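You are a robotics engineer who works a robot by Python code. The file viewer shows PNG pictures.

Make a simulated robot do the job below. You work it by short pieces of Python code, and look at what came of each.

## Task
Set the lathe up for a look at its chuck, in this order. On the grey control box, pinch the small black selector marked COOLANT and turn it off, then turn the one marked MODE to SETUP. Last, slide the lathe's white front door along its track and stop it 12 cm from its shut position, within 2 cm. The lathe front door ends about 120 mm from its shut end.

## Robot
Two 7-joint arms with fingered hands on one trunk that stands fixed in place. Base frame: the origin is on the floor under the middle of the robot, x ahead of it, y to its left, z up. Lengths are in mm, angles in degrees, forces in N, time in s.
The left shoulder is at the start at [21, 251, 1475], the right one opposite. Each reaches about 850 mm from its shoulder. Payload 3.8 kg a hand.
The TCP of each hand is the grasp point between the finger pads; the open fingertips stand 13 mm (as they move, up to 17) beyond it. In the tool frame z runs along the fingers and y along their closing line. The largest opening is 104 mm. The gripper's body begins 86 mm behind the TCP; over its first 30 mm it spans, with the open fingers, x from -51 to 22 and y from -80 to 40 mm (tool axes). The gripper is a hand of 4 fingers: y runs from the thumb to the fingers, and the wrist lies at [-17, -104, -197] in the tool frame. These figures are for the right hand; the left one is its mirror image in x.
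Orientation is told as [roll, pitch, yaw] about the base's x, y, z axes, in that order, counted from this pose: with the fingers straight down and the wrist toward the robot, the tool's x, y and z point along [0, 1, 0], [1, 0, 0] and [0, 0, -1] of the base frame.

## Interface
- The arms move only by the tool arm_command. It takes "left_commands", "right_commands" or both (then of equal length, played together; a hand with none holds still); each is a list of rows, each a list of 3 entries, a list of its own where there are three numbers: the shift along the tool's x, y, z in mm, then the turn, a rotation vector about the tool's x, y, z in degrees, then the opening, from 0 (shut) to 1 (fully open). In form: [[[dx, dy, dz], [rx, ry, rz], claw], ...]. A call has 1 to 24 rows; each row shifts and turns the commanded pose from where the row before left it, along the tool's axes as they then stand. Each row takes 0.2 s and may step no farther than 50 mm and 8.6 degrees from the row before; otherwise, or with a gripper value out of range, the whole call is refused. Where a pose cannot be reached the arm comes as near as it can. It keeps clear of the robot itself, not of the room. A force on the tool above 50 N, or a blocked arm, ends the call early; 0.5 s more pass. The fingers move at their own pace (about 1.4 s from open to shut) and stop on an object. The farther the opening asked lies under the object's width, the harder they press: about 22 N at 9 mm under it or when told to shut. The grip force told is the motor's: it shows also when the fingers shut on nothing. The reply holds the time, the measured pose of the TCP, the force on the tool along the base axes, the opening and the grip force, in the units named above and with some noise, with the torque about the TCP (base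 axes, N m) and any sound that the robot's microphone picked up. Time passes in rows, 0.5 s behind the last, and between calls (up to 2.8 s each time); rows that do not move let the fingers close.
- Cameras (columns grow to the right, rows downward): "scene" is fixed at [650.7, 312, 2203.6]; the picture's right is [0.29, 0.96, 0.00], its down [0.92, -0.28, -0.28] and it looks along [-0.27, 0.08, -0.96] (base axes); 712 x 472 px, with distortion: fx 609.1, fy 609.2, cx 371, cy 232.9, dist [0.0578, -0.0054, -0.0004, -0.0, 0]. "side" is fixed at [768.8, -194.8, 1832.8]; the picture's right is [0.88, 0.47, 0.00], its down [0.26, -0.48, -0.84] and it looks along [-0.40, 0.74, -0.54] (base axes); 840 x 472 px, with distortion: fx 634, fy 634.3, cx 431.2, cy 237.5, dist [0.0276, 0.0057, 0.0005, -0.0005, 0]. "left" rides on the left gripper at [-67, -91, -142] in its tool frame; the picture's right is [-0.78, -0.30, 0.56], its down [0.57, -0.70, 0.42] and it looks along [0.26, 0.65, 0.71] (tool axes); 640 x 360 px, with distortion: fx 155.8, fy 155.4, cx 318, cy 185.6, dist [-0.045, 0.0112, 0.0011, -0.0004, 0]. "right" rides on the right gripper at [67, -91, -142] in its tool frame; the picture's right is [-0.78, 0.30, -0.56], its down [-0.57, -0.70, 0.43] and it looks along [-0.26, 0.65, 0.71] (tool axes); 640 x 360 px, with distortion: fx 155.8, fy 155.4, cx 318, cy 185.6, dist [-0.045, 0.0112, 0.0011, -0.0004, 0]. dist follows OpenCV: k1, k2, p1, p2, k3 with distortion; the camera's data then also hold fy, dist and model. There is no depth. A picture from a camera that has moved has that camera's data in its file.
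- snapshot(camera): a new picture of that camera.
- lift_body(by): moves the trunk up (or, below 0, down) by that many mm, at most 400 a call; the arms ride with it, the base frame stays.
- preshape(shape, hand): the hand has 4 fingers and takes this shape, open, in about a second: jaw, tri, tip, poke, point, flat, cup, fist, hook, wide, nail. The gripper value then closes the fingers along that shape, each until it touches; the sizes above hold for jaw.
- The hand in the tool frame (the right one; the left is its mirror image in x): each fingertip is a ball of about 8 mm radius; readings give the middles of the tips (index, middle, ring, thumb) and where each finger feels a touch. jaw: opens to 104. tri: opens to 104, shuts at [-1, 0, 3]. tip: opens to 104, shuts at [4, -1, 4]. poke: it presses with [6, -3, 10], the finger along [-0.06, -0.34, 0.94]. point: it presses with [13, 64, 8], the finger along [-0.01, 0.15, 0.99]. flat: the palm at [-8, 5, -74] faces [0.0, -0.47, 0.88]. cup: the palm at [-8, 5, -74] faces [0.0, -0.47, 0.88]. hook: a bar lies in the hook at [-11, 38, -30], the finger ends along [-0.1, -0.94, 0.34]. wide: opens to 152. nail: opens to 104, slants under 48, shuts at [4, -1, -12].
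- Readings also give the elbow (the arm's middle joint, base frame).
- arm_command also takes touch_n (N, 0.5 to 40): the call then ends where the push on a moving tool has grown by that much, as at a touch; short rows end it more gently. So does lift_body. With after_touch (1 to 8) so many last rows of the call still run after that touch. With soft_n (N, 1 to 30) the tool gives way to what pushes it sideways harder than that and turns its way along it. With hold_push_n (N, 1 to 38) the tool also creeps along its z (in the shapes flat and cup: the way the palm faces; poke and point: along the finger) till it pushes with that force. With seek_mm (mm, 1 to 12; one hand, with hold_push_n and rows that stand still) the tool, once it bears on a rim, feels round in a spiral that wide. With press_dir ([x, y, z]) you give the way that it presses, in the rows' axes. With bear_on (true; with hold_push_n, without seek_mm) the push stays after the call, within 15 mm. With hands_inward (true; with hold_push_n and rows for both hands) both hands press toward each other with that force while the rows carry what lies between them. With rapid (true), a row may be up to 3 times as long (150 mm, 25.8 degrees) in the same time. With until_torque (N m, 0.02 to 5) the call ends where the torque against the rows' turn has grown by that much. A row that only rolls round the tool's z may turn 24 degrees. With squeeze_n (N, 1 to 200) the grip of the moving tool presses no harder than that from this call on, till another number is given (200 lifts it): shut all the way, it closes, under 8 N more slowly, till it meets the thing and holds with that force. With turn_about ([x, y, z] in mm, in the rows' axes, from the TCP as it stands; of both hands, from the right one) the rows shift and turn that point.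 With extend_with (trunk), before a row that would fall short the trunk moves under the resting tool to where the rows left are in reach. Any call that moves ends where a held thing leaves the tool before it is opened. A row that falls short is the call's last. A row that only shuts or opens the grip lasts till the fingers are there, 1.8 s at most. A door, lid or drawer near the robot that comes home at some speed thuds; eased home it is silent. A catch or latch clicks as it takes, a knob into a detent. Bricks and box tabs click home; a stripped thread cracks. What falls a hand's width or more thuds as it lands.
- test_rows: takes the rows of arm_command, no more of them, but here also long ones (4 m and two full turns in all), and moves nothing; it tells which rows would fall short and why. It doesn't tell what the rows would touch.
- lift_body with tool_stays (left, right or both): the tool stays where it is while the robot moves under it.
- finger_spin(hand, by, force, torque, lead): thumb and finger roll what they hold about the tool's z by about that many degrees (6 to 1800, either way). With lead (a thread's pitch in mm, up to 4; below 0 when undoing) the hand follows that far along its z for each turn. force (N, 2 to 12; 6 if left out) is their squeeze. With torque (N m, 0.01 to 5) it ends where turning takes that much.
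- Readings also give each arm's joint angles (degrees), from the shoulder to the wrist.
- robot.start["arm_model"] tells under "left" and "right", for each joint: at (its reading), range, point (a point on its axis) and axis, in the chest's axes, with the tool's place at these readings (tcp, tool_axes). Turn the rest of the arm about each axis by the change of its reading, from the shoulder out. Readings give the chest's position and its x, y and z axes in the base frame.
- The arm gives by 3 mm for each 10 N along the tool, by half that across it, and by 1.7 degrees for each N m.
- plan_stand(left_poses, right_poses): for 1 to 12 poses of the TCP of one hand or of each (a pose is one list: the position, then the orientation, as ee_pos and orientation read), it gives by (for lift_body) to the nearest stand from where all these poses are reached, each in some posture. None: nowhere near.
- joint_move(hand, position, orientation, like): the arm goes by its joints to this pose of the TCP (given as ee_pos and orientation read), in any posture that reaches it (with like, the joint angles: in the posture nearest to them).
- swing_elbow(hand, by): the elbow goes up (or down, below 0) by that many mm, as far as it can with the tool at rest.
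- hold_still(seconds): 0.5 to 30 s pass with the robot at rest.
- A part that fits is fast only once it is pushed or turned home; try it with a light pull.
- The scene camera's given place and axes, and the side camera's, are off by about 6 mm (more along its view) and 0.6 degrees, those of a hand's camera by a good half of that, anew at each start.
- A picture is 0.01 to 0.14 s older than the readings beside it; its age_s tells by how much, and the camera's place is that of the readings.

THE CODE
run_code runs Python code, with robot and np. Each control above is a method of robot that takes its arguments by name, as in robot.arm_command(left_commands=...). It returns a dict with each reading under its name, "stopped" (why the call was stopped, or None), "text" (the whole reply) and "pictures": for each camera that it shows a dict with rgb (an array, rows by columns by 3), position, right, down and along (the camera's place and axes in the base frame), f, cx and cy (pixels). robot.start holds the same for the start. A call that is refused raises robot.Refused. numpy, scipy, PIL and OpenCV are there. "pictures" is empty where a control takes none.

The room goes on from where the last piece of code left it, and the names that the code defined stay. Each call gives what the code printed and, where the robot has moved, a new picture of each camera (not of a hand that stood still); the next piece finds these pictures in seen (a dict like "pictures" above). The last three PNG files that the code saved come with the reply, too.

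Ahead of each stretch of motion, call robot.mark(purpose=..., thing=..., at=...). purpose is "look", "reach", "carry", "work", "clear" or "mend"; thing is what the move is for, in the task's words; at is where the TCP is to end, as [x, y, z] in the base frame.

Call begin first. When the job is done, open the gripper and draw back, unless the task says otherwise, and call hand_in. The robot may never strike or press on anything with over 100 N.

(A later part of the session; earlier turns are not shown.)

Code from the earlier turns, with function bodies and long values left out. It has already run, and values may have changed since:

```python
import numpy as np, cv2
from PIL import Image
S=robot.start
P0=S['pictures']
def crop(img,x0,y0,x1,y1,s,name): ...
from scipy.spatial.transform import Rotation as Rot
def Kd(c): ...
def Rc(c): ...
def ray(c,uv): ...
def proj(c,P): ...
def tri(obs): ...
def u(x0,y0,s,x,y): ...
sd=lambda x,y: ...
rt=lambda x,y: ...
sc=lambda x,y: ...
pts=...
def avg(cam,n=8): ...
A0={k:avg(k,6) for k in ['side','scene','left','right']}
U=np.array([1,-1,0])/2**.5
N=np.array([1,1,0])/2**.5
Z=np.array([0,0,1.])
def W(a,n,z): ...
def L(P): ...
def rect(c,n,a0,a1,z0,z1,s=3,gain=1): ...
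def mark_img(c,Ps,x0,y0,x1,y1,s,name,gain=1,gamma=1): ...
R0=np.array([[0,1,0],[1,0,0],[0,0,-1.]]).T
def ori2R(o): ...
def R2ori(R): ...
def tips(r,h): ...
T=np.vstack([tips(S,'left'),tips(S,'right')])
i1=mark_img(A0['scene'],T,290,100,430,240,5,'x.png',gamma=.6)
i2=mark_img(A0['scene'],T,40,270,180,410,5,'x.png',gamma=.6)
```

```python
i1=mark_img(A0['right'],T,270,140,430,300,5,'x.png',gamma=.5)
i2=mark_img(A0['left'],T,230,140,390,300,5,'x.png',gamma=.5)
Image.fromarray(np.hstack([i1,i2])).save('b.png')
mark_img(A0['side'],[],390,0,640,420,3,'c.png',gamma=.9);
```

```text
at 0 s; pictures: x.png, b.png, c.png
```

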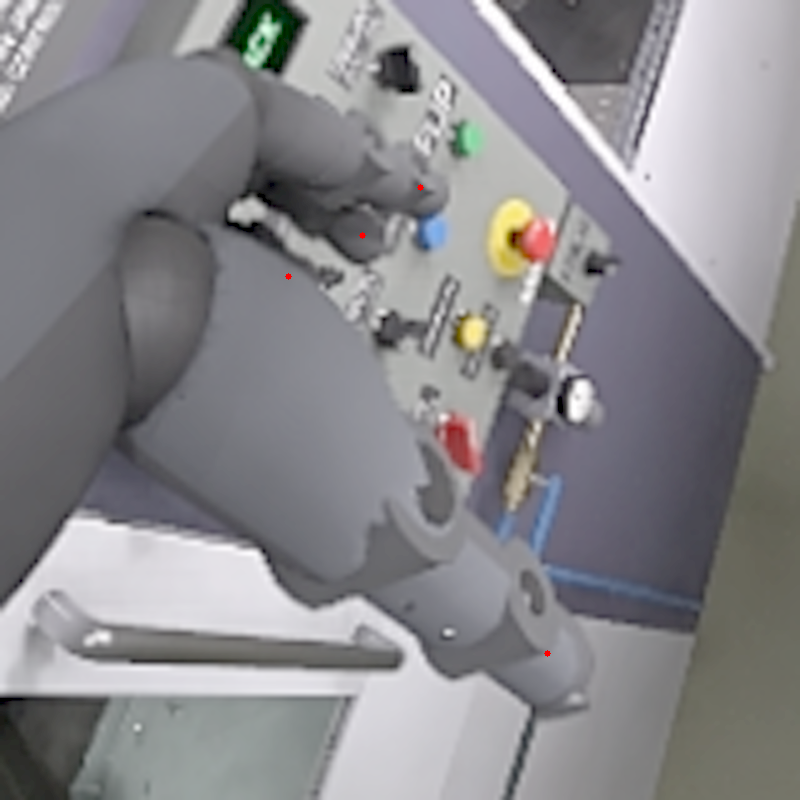

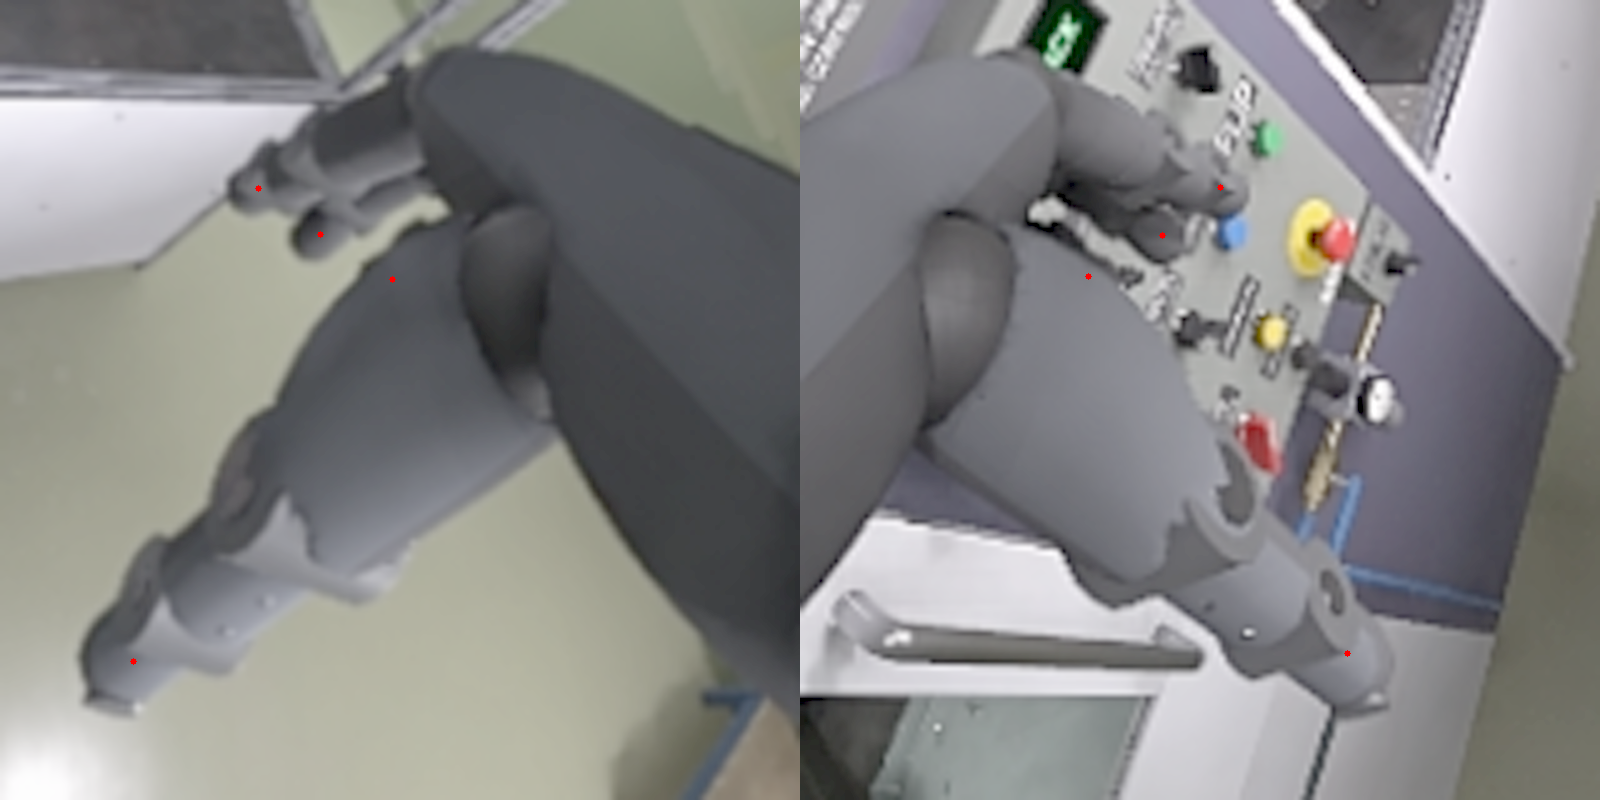

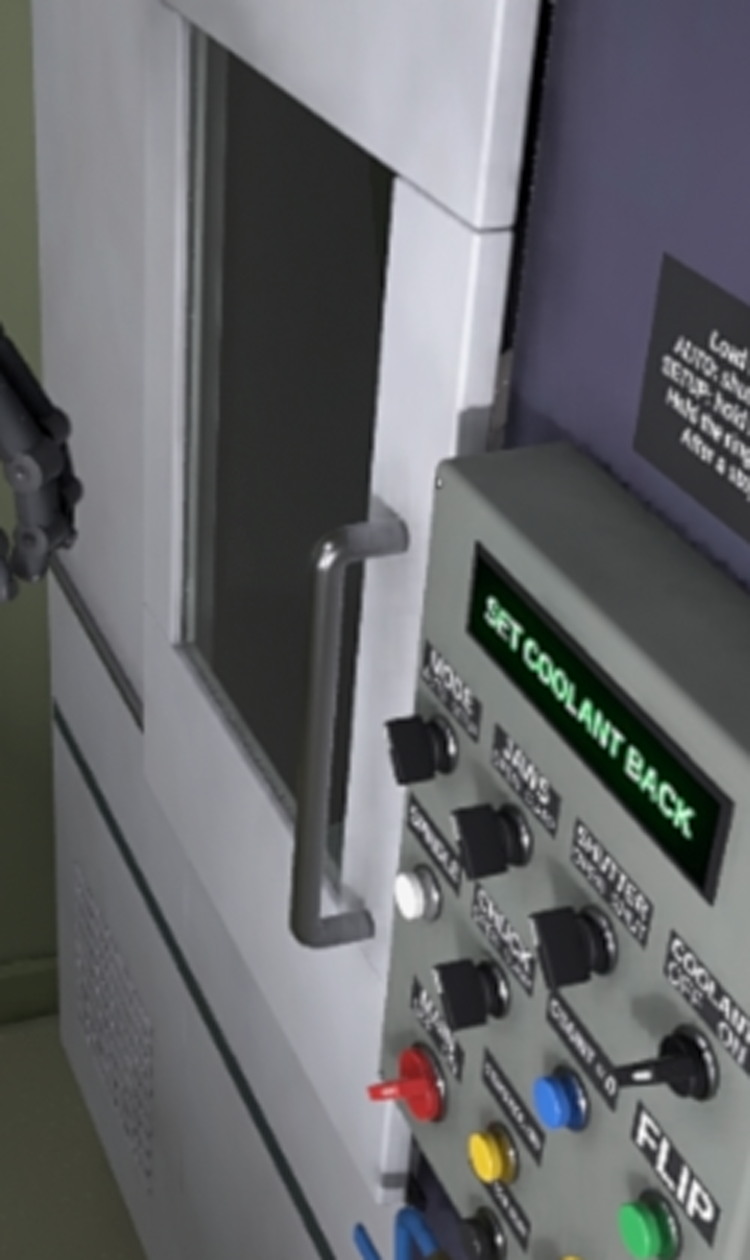

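```python
from scipy.optimize import least_squares
def rp(cam,x,y,n=790,a0=-80,z1=1450,s=3): return (cam,tuple(proj(A0[cam],W(a0+x/s,n,z1-y/s))[0]))
sd=lambda x,y:('side',u(470,140,4,x,y))
rt=lambda x,y:('right',u(0,0,5,x,y))
sc=lambda x,y:('scene',u(390,170,4,x,y))
lf=lambda x,y:('left',u(160,80,4,x,y))
# planar points: name -> (row id for z, col id for a, obs)
PL={
'coolTL':('r1t','c4l',[rp('side',760,320),rp('right',756,358),rp('left',752,354)]),
'coolTR':('r1t','c4r',[rp('side',957,321),rp('right',951,359),rp('left',948,355)]),
'coolBL':('r1b','c4l',[rp('side',759,391),rp('right',755,431),rp('left',752,427)]),
'coolBR':('r1b','c4r',[rp('side',955,392),rp('right',950,432),rp('left',947,428)]),
'flipTL':('r2t','c4l',[rp('side',762,603),rp('right',755,645)]),
'flipTR':('r2t','c4r',[rp('side',956,603),rp('right',949,646)]),
'flipBL':('r2b','c4l',[rp('side',762,672),rp('right',754,717)]),
'flipBR':('r2b','c4r',[rp('side',955,672),rp('right',948,719),rp('left',943,713)]),
'shTL':('r1t','c3l',[rp('side',522,318),rp('right',516,358)]),
'shTR':('r1t','c3r',[rp('side',720,319),rp('right',712,359)]),
'shBR':('r1b','c3r',[rp('side',719,390),rp('right',711,431)]),
'jawBR':('r1b','c2r',[rp('side',480,390),rp('right',471,431)]),
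'chTL':('r2t','c2l',[rp('side',285,601),rp('right',276,643)]),
'chBR':('r2b','c2r',[rp('side',480,671),rp('right',471,716)]),
'modeTL':('r1t','c1l',[rp('side',50,318)]),
'modeBR':('r1b','c1r',[rp('side',243,389)]),
'spBR':('r2b','c1r',[rp('side',241,670),rp('right',230,715)]),
'conTL':('r3t','c5l',[rp('side',376,853),rp('right',364,901),rp('left',361,895)]),
'conTR':('r3t','c5r',[rp('side',571,854),rp('right',560,902),rp('left',555,896)]),
'conBL':('r3b','c5l',[rp('side',375,918),rp('right',363,972),rp('left',360,965)]),
'conBR':('r3b','c5r',[rp('side',570,919),rp('right',559,974),rp('left',555,966)]),
'mainTL':('r4t','c6l',[rp('side',124,917),rp('right',108,968)]),
'mainBR':('r4b','c6r',[rp('side',318,990),rp('right',304,1043)]),
'scrTR':('r0','c7',[rp('side',961,65),rp('right',957,103),rp('left',958,101),sc(237,1183)]),
'scrTL':('r0','c8',[rp('side',42,64),sc(652,307)]),
'scrBL':('r9','c8',[rt(150,622)]),
'scrBR':('r9','c7',[sc(123,1105)]),
}
FR={
'estop':[sd(398,1233),rt(882,660),sc(150,942),lf(711,432)],
'yellow':[sd(325,982),rt(630,585),sc(285,760),lf(658,506)],
'blue':[sd(412,910),rt(733,472),lf(626,426)],
'green':[sd(530,1080),rt(949,513),lf(656,351)],
'white':[sd(224,634),sc(428,510)],
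'hTop':[sd(125,178),sc(682,125),lf(350,752)],
'hBot':[sd(92,683),sc(517,312),lf(592,765)],
'labTL':[sd(525,38),sc(963,460),lf(90,385)][0:0]+[('side',u(390,0,3,665,253)),sc(963,460),lf(90,385)],
'labBL':[sd(525,38),sc(845,520)],
'labBR':[sd(922,357),sc(558,1178),lf(390,195)],
'labTR':[sd(1003,52),lf(282,105)],
}
TL_=tips(S,'left');TR_=tips(S,'right')
KN=[(TL_[3],'side',u(280,90,5,170,392)),(TL_[0],'side',u(280,90,5,545,522)),(TL_[1],'side',u(280,90,5,600,490)),
    (TR_[3],'side',u(170,332,5,115,240)),
    (TR_[3],'scene',u(40,270,5,392,97)),(TR_[0],'scene',u(40,270,5,520,540)),(TR_[1],'scene',u(40,270,5,428,578)),
    (TL_[0],'scene',u(290,100,5,315,605)),(TL_[2],'scene',u(290,100,5,495,552))]
CN=['side','scene','left','right']
def adj(c,p):
    c=dict(c); R=Rc(c)
    c['position']=np.array(c['position'])+R.T@p[:3]
    R2=Rot.from_rotvec(p[3:6],degrees=True).as_matrix()@R
    c['right'],c['down'],c['along']=R2
    return c
rows=sorted({v[0] for v in PL.values()});cols=sorted({v[1] for v in PL.values()})
def unpack(x):
    cp={k:x[6*i:6*i+6] for i,k in enumerate(CN)};i=24
    yaw,n=x[i:i+2];i+=2
    rz=dict(zip(rows,x[i:]));i+=len(rows)
    ca=dict(zip(cols,x[i:]));i+=len(cols)
    fr={k:x[i+3*j:i+3*j+3] for j,k in enumerate(FR)}
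    return cp,yaw,n,rz,ca,fr
def res(x):
    cp,yaw,n,rz,ca,fr=unpack(x);C={k:adj(A0[k],cp[k]) for k in CN}
    t=np.radians(yaw);Nn=np.array([np.cos(t),np.sin(t),0]);Uu=np.array([np.sin(t),-np.cos(t),0])
    r=[]
    for k,(ro,co,ob) in PL.items():
        P=ca[co]*Uu+n*Nn+rz[ro]*Z
        for cam,uv in ob: r+=list((proj(C[cam],P)[0]-uv)/.4)
    for k,ob in FR.items():
        for cam,uv in ob: r+=list((proj(C[cam],fr[k])[0]-uv)/.6)
    for P,cam,uv in KN: r+=list((proj(C[cam],P)[0]-uv)/2.)
    for k in CN:
        s=1 if k in('side','scene') else .55
        r+=list(cp[k]/(s*np.array([4,4,6,.4,.4,.4])))
    return np.array(r)
x0=np.r_[np.zeros(24),45,790,[1250]*len(rows),[100]*len(cols),np.concatenate([tri([(A0[c],uv) for c,uv in ob])[0] for ob in FR.values()])]
sol=least_squares(res,x0,loss='soft_l1')
cp,yaw,n,rz,ca,fr=unpack(sol.x)
print({k:v.round(2) for k,v in cp.items()});print(yaw,n);print({k:round(v,1) for k,v in rz.items()},{k:round(v,1) for k,v in ca.items()})
print({k:L(v).round(1) for k,v in fr.items()})
print(np.round(sol.fun,1))
cov=np.linalg.inv(sol.jac.T@sol.jac);print(np.sqrt(np.diag(cov)).round(1))
```

```text
{'side': array([-2.8 ,  3.16,  0.76,  0.24,  0.01, -0.11]), 'scene': array([-5.13, -6.92,  0.98, -0.18, -0.38,  0.52]), 'left': array([ 0.22, -0.25, -1.66, -0.24, -0.02,  0.31]), 'right': array([ 1.57,  0.26, -2.8 , -0.09, -0.14, -0.07])}
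44.91634808212719 789.4258630990129
{'r0': np.float64(1419.3), 'r1b': np.float64(1309.7), 'r1t': np.float64(1333.7), 'r2b': np.float64(1214.7), 'r2t': np.float64(1238.2), 'r3b': np.float64(1130.3), 'r3t': np.float64(1152.7), 'r4b': np.float64(1106.1), 'r4t': np.float64(1130.5), 'r9': np.float64(1029.4)} {'c1l': np.float64(-67.9), 'c1r': np.float64(-3.9), 'c2l': np.float64(11.1), 'c2r': np.float64(76.3), 'c3l': np.float64(91.0), 'c3r': np.float64(156.5), 'c4l': np.float64(170.9), 'c4r': np.float64(236.1), 'c5l': np.float64(40.9), 'c5r': np.float64(106.3), 'c6l': np.float64(-44.2), 'c6r': np.float64(21.3), 'c7': np.float64(238.0), 'c8': np.float64(-71.8)}
{'estop': array([ 170.7,  761.8, 1085.7]), 'yellow': array([  75.2,  777.2, 1110.1]), 'blue': array([ 124.6,  777.2, 1194.8]), 'green': array([ 205. ,  776.8, 1195.7]), 'white': array([ -32.5,  776.2, 1196.8]), 'hTop': array([-179.8,  785. , 1324.8]), 'hBot': array([-181.1,  787.3, 1051.2]), 'labTL': array([ -23.8,  863.7, 1541.1]), 'labBL': array([ -25.7,  865.7, 1446.6]), 'labBR': array([ 193.3,  865.5, 1447.5]), 'labTR': array([ 191.9,  865.6, 1540.1])}
[ 0.5  0.3 -0.5  0.3  0.3  0.2 -0.6 -1.2 -0.1  0.2  0.4  0.3  0.9  0.8
 -0.1  0.   0.1  0.1  0.2 -0.1  0.3 -0.   0.3  0.  -0.1 -0.6 -0.3  0.2
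 -0.3 -0.3  0.4  0.2 -0.2 -0.3  0.1 -0.2  0.   0.5  0.7 -0.4  0.3 -0.4
  0.5  0.8 -0.4  0.1 -0.5 -0.4  0.   0.  -0.2  0.1  0.5  0.2  0.1 -0.2
  0.3 -0.2  0.4  0.2 -0.3  0.6  0.2  0.1 -0.3 -0.2  0.4 -0.3 -0.3 -0.6
  0.3  0.3  0.1 -0.  -0.1  0.1  0.   0.1 -0.3  0.4 -0.4 -0.3  0.1  0.
  0.  -0.   0.   1.  -0.1 -0.9 -0.6  0.1 -0.2  0.6  0.1 -1.1 -0.3 -0.1
 -0.3  0.1  0.1 -0.2 -0.2  0.2 -0.  -0.4 -0.1  0.7 -0.  -0.3 -0.3  0.3
 -0.1 -0.6 -0.6 -1.5 -0.4  0.5 -0.   0.2  0.7  4.5  0.3 -0.4  1.1  1.6
  0.3 -0.4  0.1 -0.2  0.1 -0.2  0.4  0.5  0.2 -0.4 -0.1 -0.4  0.3 -0.3
 -0.2  0.5  0.7 -0.3  0.1 -0.  -0.2  0.2  0.1 -0.3  0.2  0.  -0.1 -0.2
 -0.6 -0.2  0.6 -0.2  0.9 -1.1  0.8 -0.2 -0.3 -0.3  0.8  0.2 -0.5  0.2
  0.1  0.5 -0.6  0.2  0.3  0.  -0.1 -0.2  0.2 -0.  -0.2 -0.2 -0.1  0.2
 -0.1  0.4 -2.3 -0.2 -0.3  0.1 -0.2  0.4 -0.5  0.3  0.1 -1.  -1.3 -0.3
 -0.2  0.3 -0.5 -0.2  0.2 -0.2 -0.   0.1 -0.7  0.8  0.1  0.6  0.  -0.3
 -1.3 -1.7  0.2 -0.5 -0.9  1.3  0.1 -0.1 -0.5 -1.1 -0.1  1.4  0.7  0.1
 -0.8 -0.4 -0.6 -0.3]
[2.1 2.  2.7 0.1 0.2 0.1 2.3 2.4 3.2 0.2 0.1 0.2 1.6 1.9 1.7 0.2 0.2 0.2
 1.6 1.7 1.8 0.2 0.1 0.2 0.2 1.8 1.8 2.1 2.  2.5 2.4 3.  2.9 3.3 3.1 3.6
 2.9 2.5 2.4 2.3 2.2 2.2 2.2 2.1 2.4 2.3 2.7 2.6 2.1 2.7 1.6 2.1 3.7 1.6
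 2.2 3.5 1.6 2.3 3.1 1.6 2.2 3.  1.7 2.7 3.4 1.9 3.2 2.8 2.1 3.5 4.5 1.7
 2.5 1.8 1.7 2.7 2.2 1.8 2.1 1.9 1.8 2.8 1.8]
at 0 s; pictures: none, as the robot has not moved
```

```python
CP=cp
def cal(name,c): return adj(c,CP[name])
C0={k:cal(k,A0[k]) for k in CN}
def blade(a,z,ang,n0,n1,hl=17,ht=3.5):
    t=np.radians(ang);d=np.sin(t)*U+np.cos(t)*Z;e=np.cos(t)*U-np.sin(t)*Z
    return np.array([W(a,n,z)+i*hl*d+j*ht*e for n in(n0,n1) for i in(-1,1) for j in(-1,1)])
B=np.vstack([blade(204.6,1289.7,45,778,756),blade(124.8,1289.7,-45,778,756),blade(44.8,1289.7,-45,778,756),blade(-35,1289.7,-45,778,756)])
mark_img(C0['side'],B,505,220,645,380,7,'a.png',gamma=.6)
mark_img(C0['scene'],B,400,260,540,450,6,'b.png',gamma=.6)
mark_img(C0['right'],B,100,20,220,100,9,'c.png',gamma=.6)
AM=S['arm_model']
def fk(h,q,chest=S):
    m=AM[h];R=np.eye(3);t=np.zeros(3);ps=[]
    for i in range(7):
        p=np.array(m['point'][i]);ax=np.array(m['axis'][i]);ax=ax/np.linalg.norm(ax)
        ps.append(R@p+t)
        Ri=Rot.from_rotvec(ax*np.radians(q[i]-m['at'][i])).as_matrix()
        t=R@(p-Ri@p)+t;R=R@Ri
    Cc=np.array(chest['chest axes']).T;c0=np.array(chest['chest position'])
    return Cc@(R@np.array(m['tcp'])+t)+c0, Cc@R@np.array(m['tool_axes']).T, np.array(ps)@Cc.T+c0
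print(fk('left',S['left_joint angles']))
def Rtool(phi,lean_y=0,lean_x=0):
    t=np.radians(phi);y=np.sin(t)*U+np.cos(t)*Z;z=N;x=np.cross(y,z)
    return np.array([x,y,z]).T@Rot.from_rotvec([lean_x,lean_y,0],degrees=True).as_matrix()
def ik(h,P,R,q0,chest=S,w=.02):
    rg=np.array(AM[h]['range'])
    def f(q):
        p,r,_=fk(h,q,chest)
        return np.r_[p-P,3*Rot.from_matrix(Rot.from_matrix(r).as_matrix()@R.T).as_rotvec(degrees=True),w*(q-q0)]
    s=least_squares(f,np.clip(q0,rg[:,0]+2.1,rg[:,1]-2.1),bounds=(rg[:,0]+2,rg[:,1]-2))
    return s.x,np.linalg.norm(s.fun[:6])
sh=np.array([21,251,1475.])
for name,a in(('cool',204.6),('mode',-35)):
    for phi in (-135,-90,-45,0,45,90,135,180):
        R=Rtool(phi);P=W(a,764,1289.7);wr=P+R@np.array([16.4,-105.9,-195.9])
        print(name,phi,wr.round(),np.linalg.norm(wr-sh).round(),R2ori(R).round(1))
```

```text
(array([ 349.23804243,  369.2864243 , 1465.85286201]), array([[-1.75186927e-03,  1.00004181e+00,  9.64123078e-04],
       [ 1.00000116e+00,  1.77165044e-03,  6.20336206e-04],
       [ 6.25833034e-04,  9.63615614e-04, -1.00004507e+00]]), array([[  21.10649   ,  180.70165   , 1475.43222   ],
       [  21.10707756,  249.7018    , 1475.42872002],
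       [  16.52569383,  344.52637428, 1493.93350312],
       [  30.0045939 ,  563.70426177, 1553.76770955],
       [ 108.39523637,  521.22050932, 1598.57486715],
       [ 244.54715948,  385.79846199, 1662.39683877],
       [ 277.6745526 ,  385.88094241, 1618.48853981]]))
cool -135 [ 608.  196. 1353.] 602.0 [-90.  45. 135.]
cool -90 [ 621.  182. 1273.] 637.0 [-90.   0. 135.]
cool -45 [ 591.  212. 1203.] 633.0 [-90. -45. 135.]
solution.py:74: UserWarning: Gimbal lock detected. Setting third angle to zero since it is not possible to uniquely determine all angles.
cool 0 [ 535.  269. 1184.] 591.0 [ 45. -90.   0.]
cool 45 [ 485.  318. 1226.] 531.0 [ 90. -45. -45.]
cool 90 [ 471.  332. 1306.] 488.0 [ 90.   0. -45.]
cool 135 [ 502.  302. 1376.] 493.0 [ 90.  45. -45.]
cool 180 [ 558.  245. 1396.] 543.0 [135.  90.   0.]
mode -135 [ 438.  365. 1353.] 449.0 [-90.  45. 135.]
mode -90 [ 452.  352. 1273.] 486.0 [-90.   0. 135.]
mode -45 [ 422.  382. 1203.] 502.0 [-90. -45. 135.]
mode 0 [ 365.  438. 1184.] 488.0 [ 45. -90.   0.]
mode 45 [ 316.  488. 1226.] 452.0 [ 90. -45. -45.]
mode 90 [ 302.  501. 1306.] 413.0 [ 90.   0. -45.]
mode 135 [ 332.  471. 1376.] 394.0 [ 90.  45. -45.]
mode 180 [ 389.  415. 1396.] 410.0 [135.  90.   0.]
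at 0 s; pictures: a.png, b.png, c.png
```

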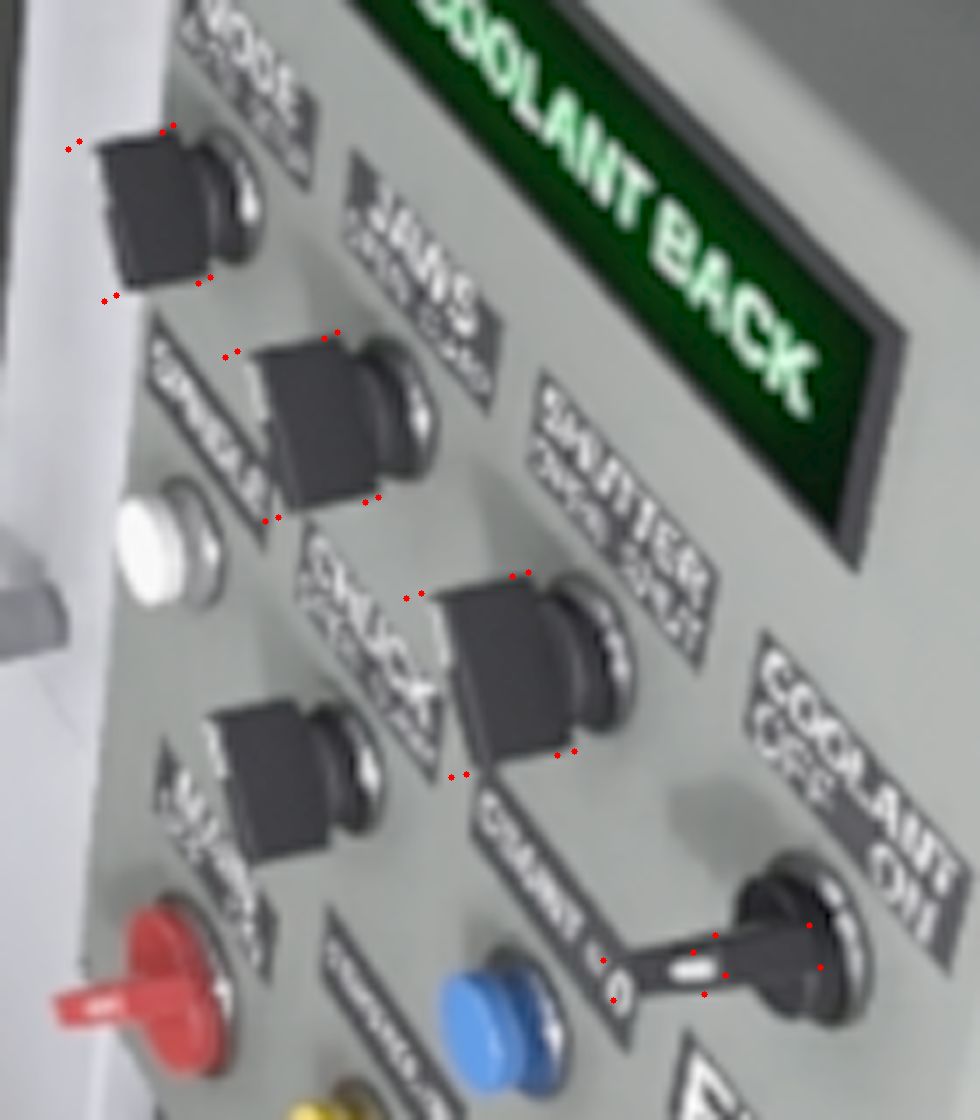

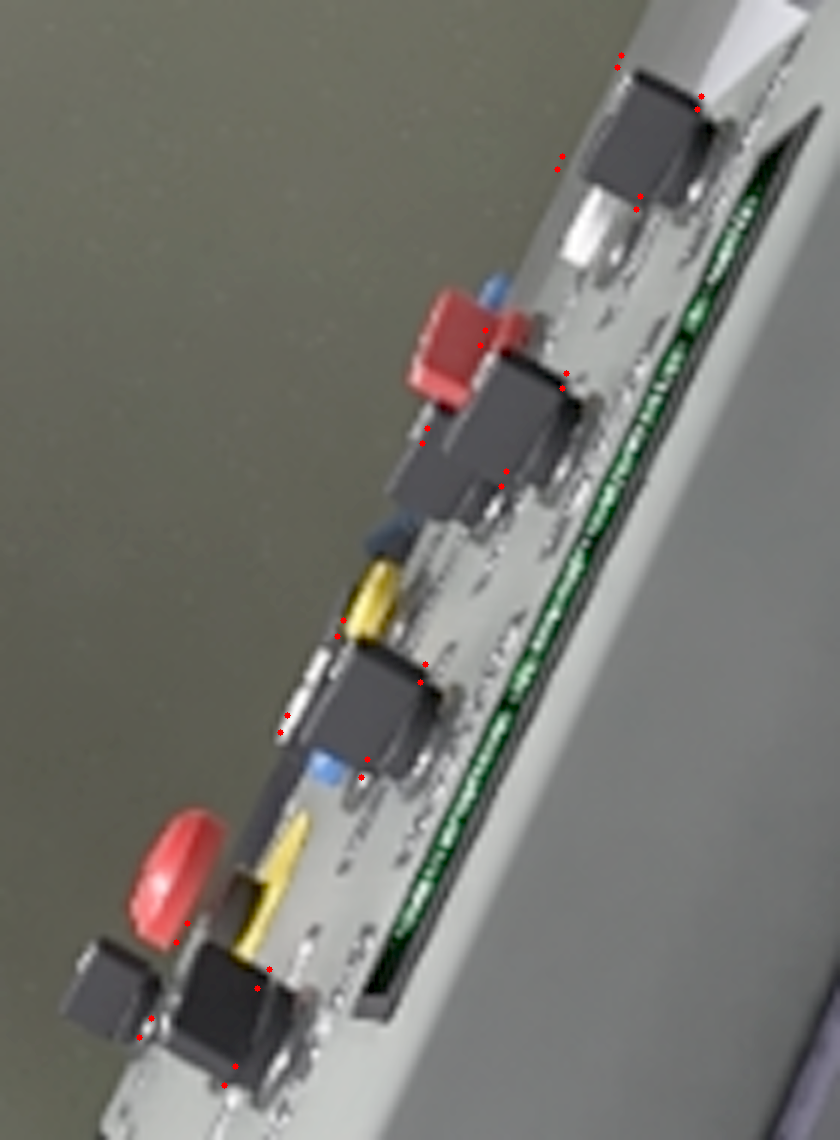

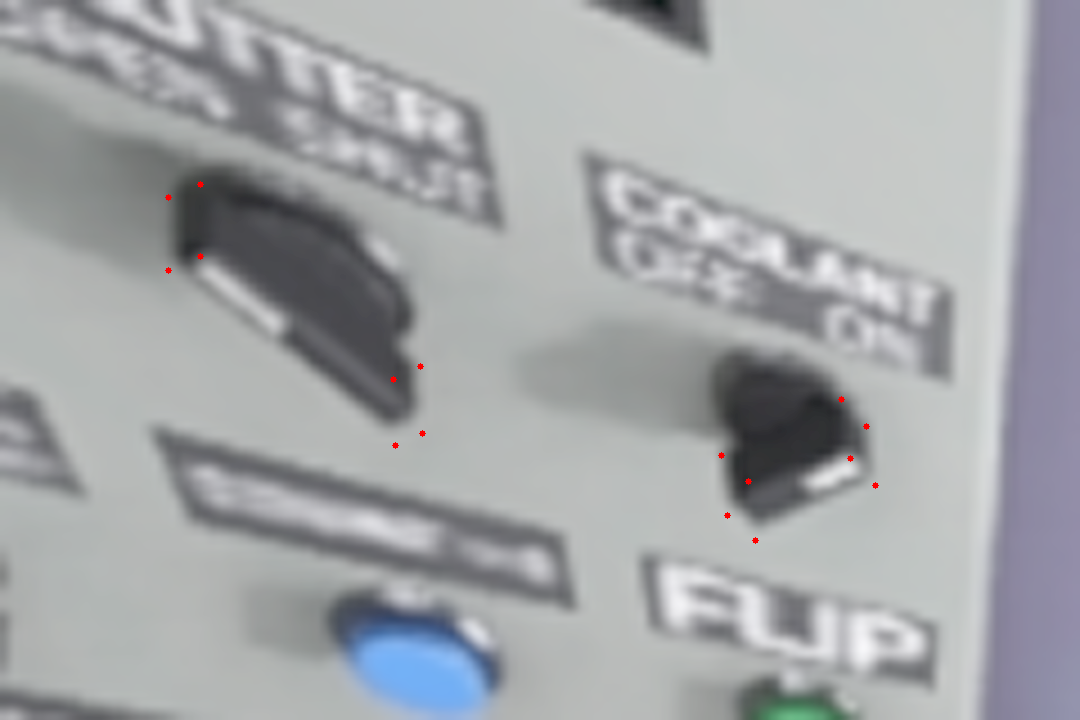

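```python
import warnings;warnings.filterwarnings('ignore')
np.set_printoptions(suppress=True,linewidth=170,precision=2)
q0=np.array(S['left_joint angles'])
rg=np.array(AM['left']['range'])
def sols(P,R,chest=S,n=14,seed=0):
    rs=np.random.RandomState(seed);out=[]
    for i in range(n):
        qi=rg[:,0]+(rg[:,1]-rg[:,0])*rs.rand(7) if i else q0
        q,e=ik('left',P,R,qi,chest,w=1e-4)
        if e<1: out.append(q)
    return out
for phi in (-135,-90,-45,45,90,135):
    R=Rtool(phi);P=W(204.6,764,1289.7)
    print(phi)
    for q in sols(P,R,n=8): print('   ',q.round(),fk('left',q)[2][3].round())
def pose(P,R): return list(map(float,np.r_[P,R2ori(R)]))
for ph in ((-45,-90,-135),(135,90,45)):
    print(ph,robot.plan_stand(left_poses=[pose(W(a,764,1289.7),Rtool(p)) for a in (204.6,-35) for p in ph])['text'])
```

```text
-135
    [  77.   15.  -86.   42. -162.   95.   51.] [ 332.  303. 1405.]
    [ 59.   1. -18.  42. 132.  89.  28.] [ 312.  246. 1334.]
    [  63.    7.  -38.   42.  -28.  -93. -146.] [ 317.  273. 1347.]
-90
-45
45
    [ 34.  32. -37.  74. -85. -45.  68.] [ 200.  403. 1253.]
    [ 29.  -7.  23.  74. -26.  16. -41.] [ 202.  224. 1208.]
    [ 65.  43. -95.  74. -54. -72.  80.] [ 252.  447. 1363.]
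    [ 30.  -8.  24.  74. 149. -17. 142.] [ 203.  219. 1209.]
    [  27.   14.   -8.   74.   64.   25. -105.] [ 187.  326. 1208.]
    [ 31.  27. -28.  74. -92. -39.  68.] [ 194.  385. 1237.]
    [ 32. -12.  31.  74. -48.  20. -26.] [ 210.  200. 1217.]
90
    [  39.  -20.   42.   88. -153.   35.   28.] [ 234.  159. 1249.]
    [  84.   50. -111.   88.  -25.  -53.   34.] [ 248.  478. 1439.]
    [ 35.  37. -32.  88. 154.  34. 160.] [ 193.  431. 1269.]
    [ 99. -21. 136.  88.  16. -62. 131.] [ 329.  153. 1501.]
    [  28.    2.   12.   88.    8.  -26. -100.] [ 197.  269. 1205.]
    [ 31.  30. -21.  88. -22. -30. -34.] [ 189.  403. 1245.]
    [ 27.  13.  -0.  88.  -5. -26. -73.] [ 189.  323. 1209.]
135
    [  83.   47.  -97.   86. -162.   55.  139.] [ 261.  465. 1442.]
    [  86.   47. -101.   86. -161.   54.  141.] [ 263.  464. 1450.]
    [ 41. -12.  23.  86. 162.  55.  42.] [ 250.  196. 1253.]
    [ 40.  24. -20.  86.  -1. -62. -93.] [ 234.  372. 1264.]
    [ 51.  38. -45.  86.   7. -61. -72.] [ 240.  434. 1323.]
    [  39.   -7.   17.   86.  -16.  -57. -131.] [ 246.  220. 1244.]
(-45, -90, -135) by: -300.0
(135, 90, 45) by: -100.0
at 0 s; pictures: scene, side
```

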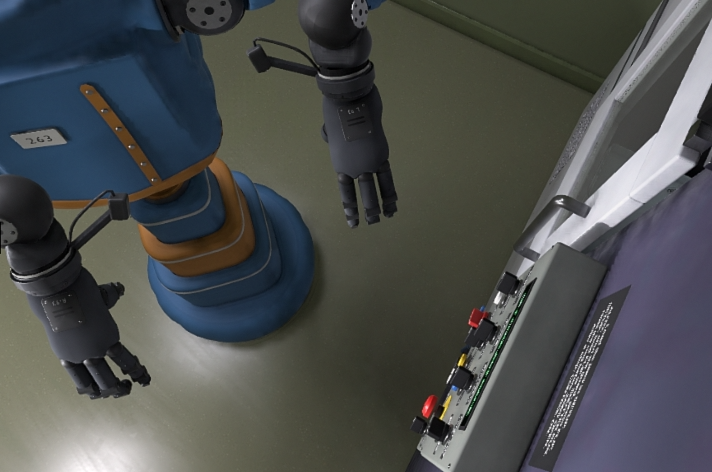

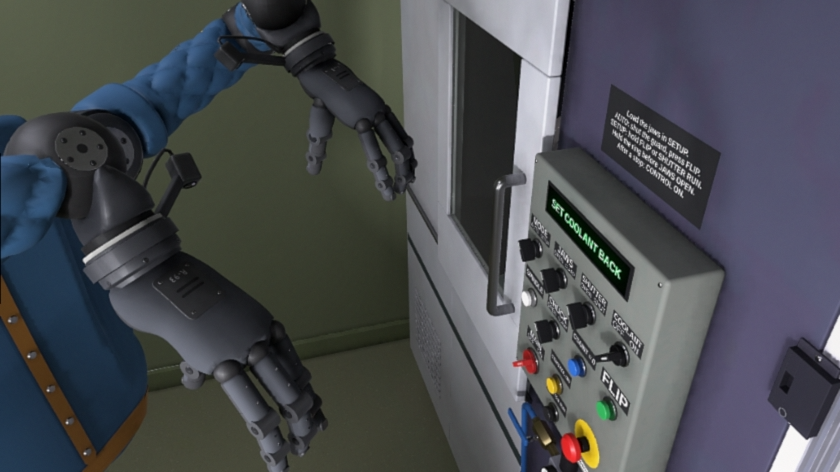

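```python
from scipy.spatial.transform import Slerp
from scipy.interpolate import CubicSpline, PchipInterpolator
def ortho(R): return Rot.from_matrix(R).as_matrix()
def mkrows(poses,P,R):
    rows=[]
    for p,r,c in poses:
        d=R.T@(p-P);w=Rot.from_matrix(R.T@r).as_rotvec(degrees=True)
        rows.append([[float(x) for x in d],[float(x) for x in w],float(c)]);P,R=p,r
    return rows
def ease(n,ramp=2):
    v=np.array([min(1,(i+1)/(ramp+1),(n-i)/(ramp+1)) for i in range(n)],float);return np.cumsum(v)/v.sum()
def bez(ps,t):
    ps=[np.array(p,float) for p in ps]
    while len(ps)>1: ps=[(1-t)*a+t*b for a,b in zip(ps[:-1],ps[1:])]
    return ps[0]
def path(ctrl,Ra,Rb,c0,c1,n,ramp=2,rend=1.,rstart=0.):
    sl=Slerp([0,1],Rot.from_matrix([Ra,Rb]))
    return [(bez(ctrl,t),sl(float(np.clip((t-rstart)/(rend-rstart),0,1))).as_matrix(),c0+(c1-c0)*min(1,t/rend)) for t in ease(n,ramp)]
def chk(rows): return max(np.linalg.norm(r[0]) for r in rows),max(np.linalg.norm(r[1]) for r in rows)
def sim(poses,q,chest=S,every=1):
    for i,(p,r,c) in enumerate(poses):
        q,e=ik('left',p,r,q,chest,w=.02)
        if i%every==0 or i==len(poses)-1:
            ps=fk('left',q,chest)[2];print(i,L(p).round(),q.round(),round(e,1),'elb',ps[3].round(),'wr',ps[5].round())
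    return q
Ps=np.array(S['left_ee_pos']);Rs=ori2R(S['left_orientation'])
ZK=1289.7;AC=204.6;AMo=-35.
Rg=Rtool(135)
print(np.linalg.norm(Rot.from_matrix(Rs.T@Rg).as_rotvec(degrees=True)))
OFF=np.array([1.5,0,0])
def tcp_for(a,n,z,R): return W(a,n,z)-R@OFF
Ppre=tcp_for(AC,715,ZK,Rg)
po=path([Ps,W(120,570,1380),W(AC,620,ZK),Ppre],Rs,Rg,1,.4,20)
rows=mkrows(po,Ps,Rs);print(chk(rows))
q=sim(po,q0,every=2)
turn=[(tcp_for(AC,764,ZK,Rtool(p)),Rtool(p),0) for p in np.linspace(135,45,7)]
q=sim(turn,q)
tr=[(tcp_for(a,n,ZK,Rtool(45)),Rtool(45),0) for a,n in((AC,715),(120,700),(40,700),(AMo,715))]
q=sim(tr,q)
turn2=[(tcp_for(AMo,764,ZK,Rtool(p)),Rtool(p),0) for p in np.linspace(45,135,7)]
q=sim(turn2,q)
dd=[(W(a,n,z),Rtool(p),0) for a,n,z,p in((AMo,715,ZK,135),(-100,700,1260,112),(-180,720,1230,90),(-180,790,1230,90),(-240,790,1230,90),(-300,790,1230,90),(-300,700,1230,90))]
q=sim(dd,q)
print(robot.test_rows(left_commands=rows)['text'])
```

```text
120.1395328039192
(np.float64(26.890292899159398), np.float64(6.674418489106631))
0 [  -7.  515. 1458.] [ 11. 104.  20. 128.  95. -78.  41.] 0.0 elb [  32.  561. 1565.] wr [ 255.  382. 1655.]
2 [  28.  531. 1435.] [ -4. 115.  24. 127.  91. -66.  39.] 0.0 elb [  59.  536. 1622.] wr [ 292.  349. 1633.]
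4 [  67.  550. 1407.] [-17. 127.  28. 125.  83. -58.  38.] 0.0 elb [ 107.  501. 1661.] wr [ 331.  311. 1602.]
6 [ 102.  569. 1381.] [-27. 136.  29. 121.  75. -55.  38.] 0.0 elb [ 156.  464. 1678.] wr [ 363.  279. 1567.]
8 [ 132.  589. 1356.] [-35. 144.  30. 117.  67. -53.  36.] 0.0 elb [ 198.  429. 1679.] wr [ 390.  253. 1531.]
10 [ 157.  610. 1334.] [-46. 145.  35. 113.  57. -58.  29.] 0.0 elb [ 235.  421. 1648.] wr [ 413.  235. 1494.]
12 [ 177.  633. 1316.] [-55. 145.  40. 109.  48. -61.  19.] 0.0 elb [ 261.  419. 1612.] wr [ 430.  226. 1458.]
14 [ 192.  658. 1302.] [-62. 145.  43. 104.  39. -62.   9.] 0.0 elb [ 276.  418. 1583.] wr [ 445.  228. 1425.]
16 [ 201.  685. 1292.] [-64. 145.  39. 102.  31. -57.   1.] 5.9 elb [ 278.  419. 1574.] wr [ 453.  249. 1401.]
18 [ 204.  710. 1289.] [-64. 145.  34.  99.  24. -52.  -3.] 9.8 elb [ 278.  421. 1573.] wr [ 459.  273. 1386.]
19 [ 204.  715. 1289.] [-64. 145.  33.  98.  23. -51.  -4.] 10.2 elb [ 278.  421. 1572.] wr [ 461.  278. 1384.]
0 [ 204.  764. 1289.] [-64. 145.  30.  90.  23. -40.  -5.] 16.2 elb [ 278.  422. 1571.] wr [ 490.  318. 1388.]
1 [ 204.  764. 1288.] [-64. 145.  26.  91.   6. -42.  22.] 14.8 elb [ 277.  424. 1570.] wr [ 479.  329. 1371.]
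2 [ 204.  764. 1288.] [-64. 145.  23.  93.  -8. -48.  46.] 19.5 elb [ 277.  425. 1569.] wr [ 468.  340. 1355.]
3 [ 205.  764. 1288.] [-64. 145.  20.  94. -16. -54.  66.] 29.3 elb [ 276.  426. 1568.] wr [ 458.  350. 1343.]
4 [ 205.  764. 1288.] [-64. 145.  18.  95. -20. -61.  81.] 42.5 elb [ 276.  427. 1567.] wr [ 451.  355. 1336.]
5 [ 205.  764. 1288.] [-64. 145.  17.  96. -20. -67.  94.] 57.6 elb [ 276.  428. 1567.] wr [ 445.  357. 1331.]
6 [ 206.  764. 1289.] [-64. 145.  17.  96. -19. -73. 106.] 73.4 elb [ 276.  428. 1567.] wr [ 442.  355. 1329.]
0 [ 206.  715. 1289.] [-64. 145.  18. 104. -19. -80. 102.] 68.6 elb [ 276.  427. 1567.] wr [ 413.  325. 1322.]
1 [ 121.  700. 1289.] [-64. 145.   9. 111. -20. -96. 107.] 42.6 elb [ 274.  431. 1565.] wr [ 361.  350. 1291.]
2 [  41.  700. 1289.] [ -64.  140.    0.  114.  -27. -105.  111.] 27.3 elb [ 256.  458. 1556.] wr [ 313.  396. 1269.]
3 [ -34.  715. 1289.] [ -64.  122.   -0.  111.  -44. -103.  107.] 12.3 elb [ 188.  523. 1523.] wr [ 275.  456. 1245.]
0 [ -34.  764. 1289.] [-64. 124.   0. 102. -41. -95. 114.] 16.0 elb [ 196.  517. 1527.] wr [ 308.  489. 1251.]
1 [ -34.  764. 1288.] [-64. 126.  -3. 101. -42. -93. 104.] 0.0 elb [ 205.  510. 1532.] wr [ 307.  495. 1251.]
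2 [ -35.  764. 1288.] [-58. 132. -12. 105. -40. -86.  97.] 0.0 elb [ 215.  494. 1563.] wr [ 302.  500. 1277.]
3 [ -35.  764. 1288.] [-53. 139. -19. 108. -37. -79.  90.] 0.0 elb [ 228.  469. 1593.] wr [ 303.  500. 1305.]
4 [ -35.  764. 1288.] [-50. 145. -23. 110. -34. -71.  83.] 0.0 elb [ 237.  444. 1618.] wr [ 308.  494. 1332.]
5 [ -36.  764. 1288.] [-45. 145. -22. 112. -30. -58.  67.] 0.0 elb [ 224.  444. 1636.] wr [ 318.  485. 1355.]
6 [ -36.  764. 1289.] [-42. 145. -19. 112. -20. -47.  46.] 0.0 elb [ 215.  443. 1648.] wr [ 332.  471. 1374.]
0 [ -35.  715. 1290.] [-39. 145. -19. 123. -16. -54.  40.] 0.0 elb [ 205.  443. 1660.] wr [ 298.  435. 1375.]
1 [-100.  700. 1260.] [-36. 126. -30. 122. -44. -68.  58.] 0.0 elb [ 144.  521. 1602.] wr [ 221.  491. 1315.]
2 [-180.  720. 1230.] [-39. 111. -37. 106. -65. -79.  86.] 0.0 elb [ 103.  557. 1538.] wr [ 169.  571. 1247.]
3 [-180.  790. 1230.] [-47. 108. -23.  91. -67. -69.  94.] 0.0 elb [ 106.  559. 1517.] wr [ 218.  621. 1247.]
4 [-240.  790. 1230.] [-46. 108. -33.  85. -70. -75. 103.] 0.0 elb [ 100.  561. 1518.] wr [ 176.  663. 1247.]
5 [-300.  790. 1230.] [-47. 106. -39.  77. -72. -79. 112.] 0.0 elb [  89.  565. 1507.] wr [ 134.  706. 1247.]
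6 [-300.  700. 1230.] [-45. 112. -53.  97. -68. -96. 102.] 0.0 elb [ 102.  558. 1532.] wr [  70.  642. 1247.]
every row is in reach
left fingertips at the last pose, as now bent (base frame): [[674.0, 339.0, 1241.0], [687.0, 328.0, 1257.0], [696.0, 313.0, 1274.0], [619.0, 391.0, 1334.0]]
at 0 s; pictures: scene, side
```

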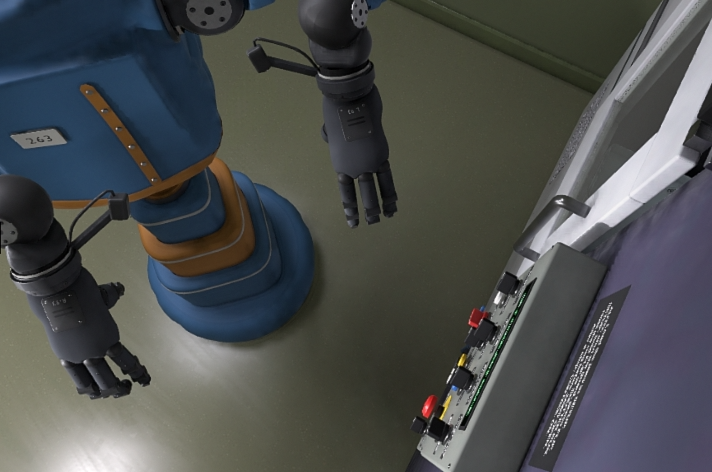

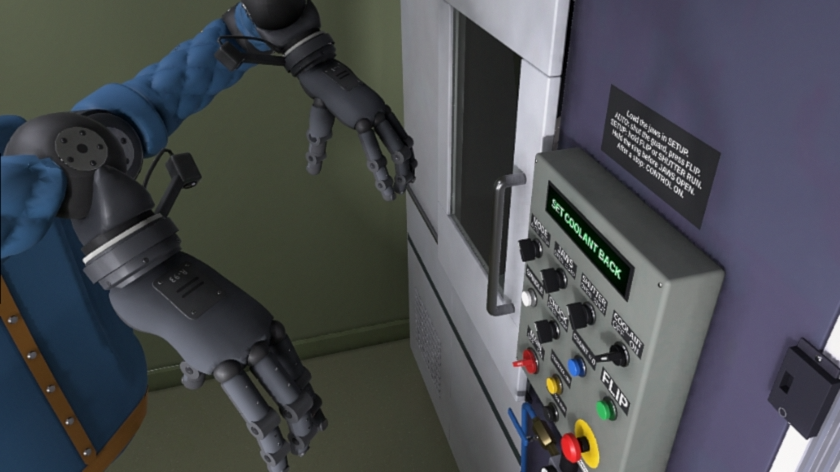

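```python
def K(a,n,phi,c=.4,z=None):
    R=Rtool(phi);return (tcp_for(a,n,ZK if z is None else z,R),R,c)
chain=[po[5],po[10],po[15],po[-1],K(AC,764,135),K(AC,764,105),K(AC,764,75),K(AC,764,42),K(AC,715,45),K(AMo,715,45),K(AMo,764,45),K(AMo,764,75),K(AMo,764,105),K(AMo,764,138),K(AMo,715,135),K(-180,720,90,z=1230),K(-180,790,90,z=1230),K(-300,790,90,z=1230),K(-300,700,90,z=1230)]
r=robot.test_rows(left_commands=mkrows(chain,Ps,Rs));print(r['text'],r.keys())
```

```text
left hand would fall short: row 5, 6, 7, 8, 9, 10, 11 (row 5: joint 1, 2 at its end (1 is at the shoulder); short by 23.0 mm and 0.0 degrees; another posture of the arm reaches the last pose; with extend_with the robot looks for a place from which the rows are in reach)
left fingertips at the last pose, as now bent (base frame): [[327.0, 666.0, 1219.0], [328.0, 666.0, 1242.0], [325.0, 663.0, 1266.0], [241.0, 749.0, 1231.0]] dict_keys(['stopped', 'text', 'left hand would fall short', 'left fingertips at the last pose, as now bent (base frame)', 'pictures'])
at 0 s; pictures: scene, side
```

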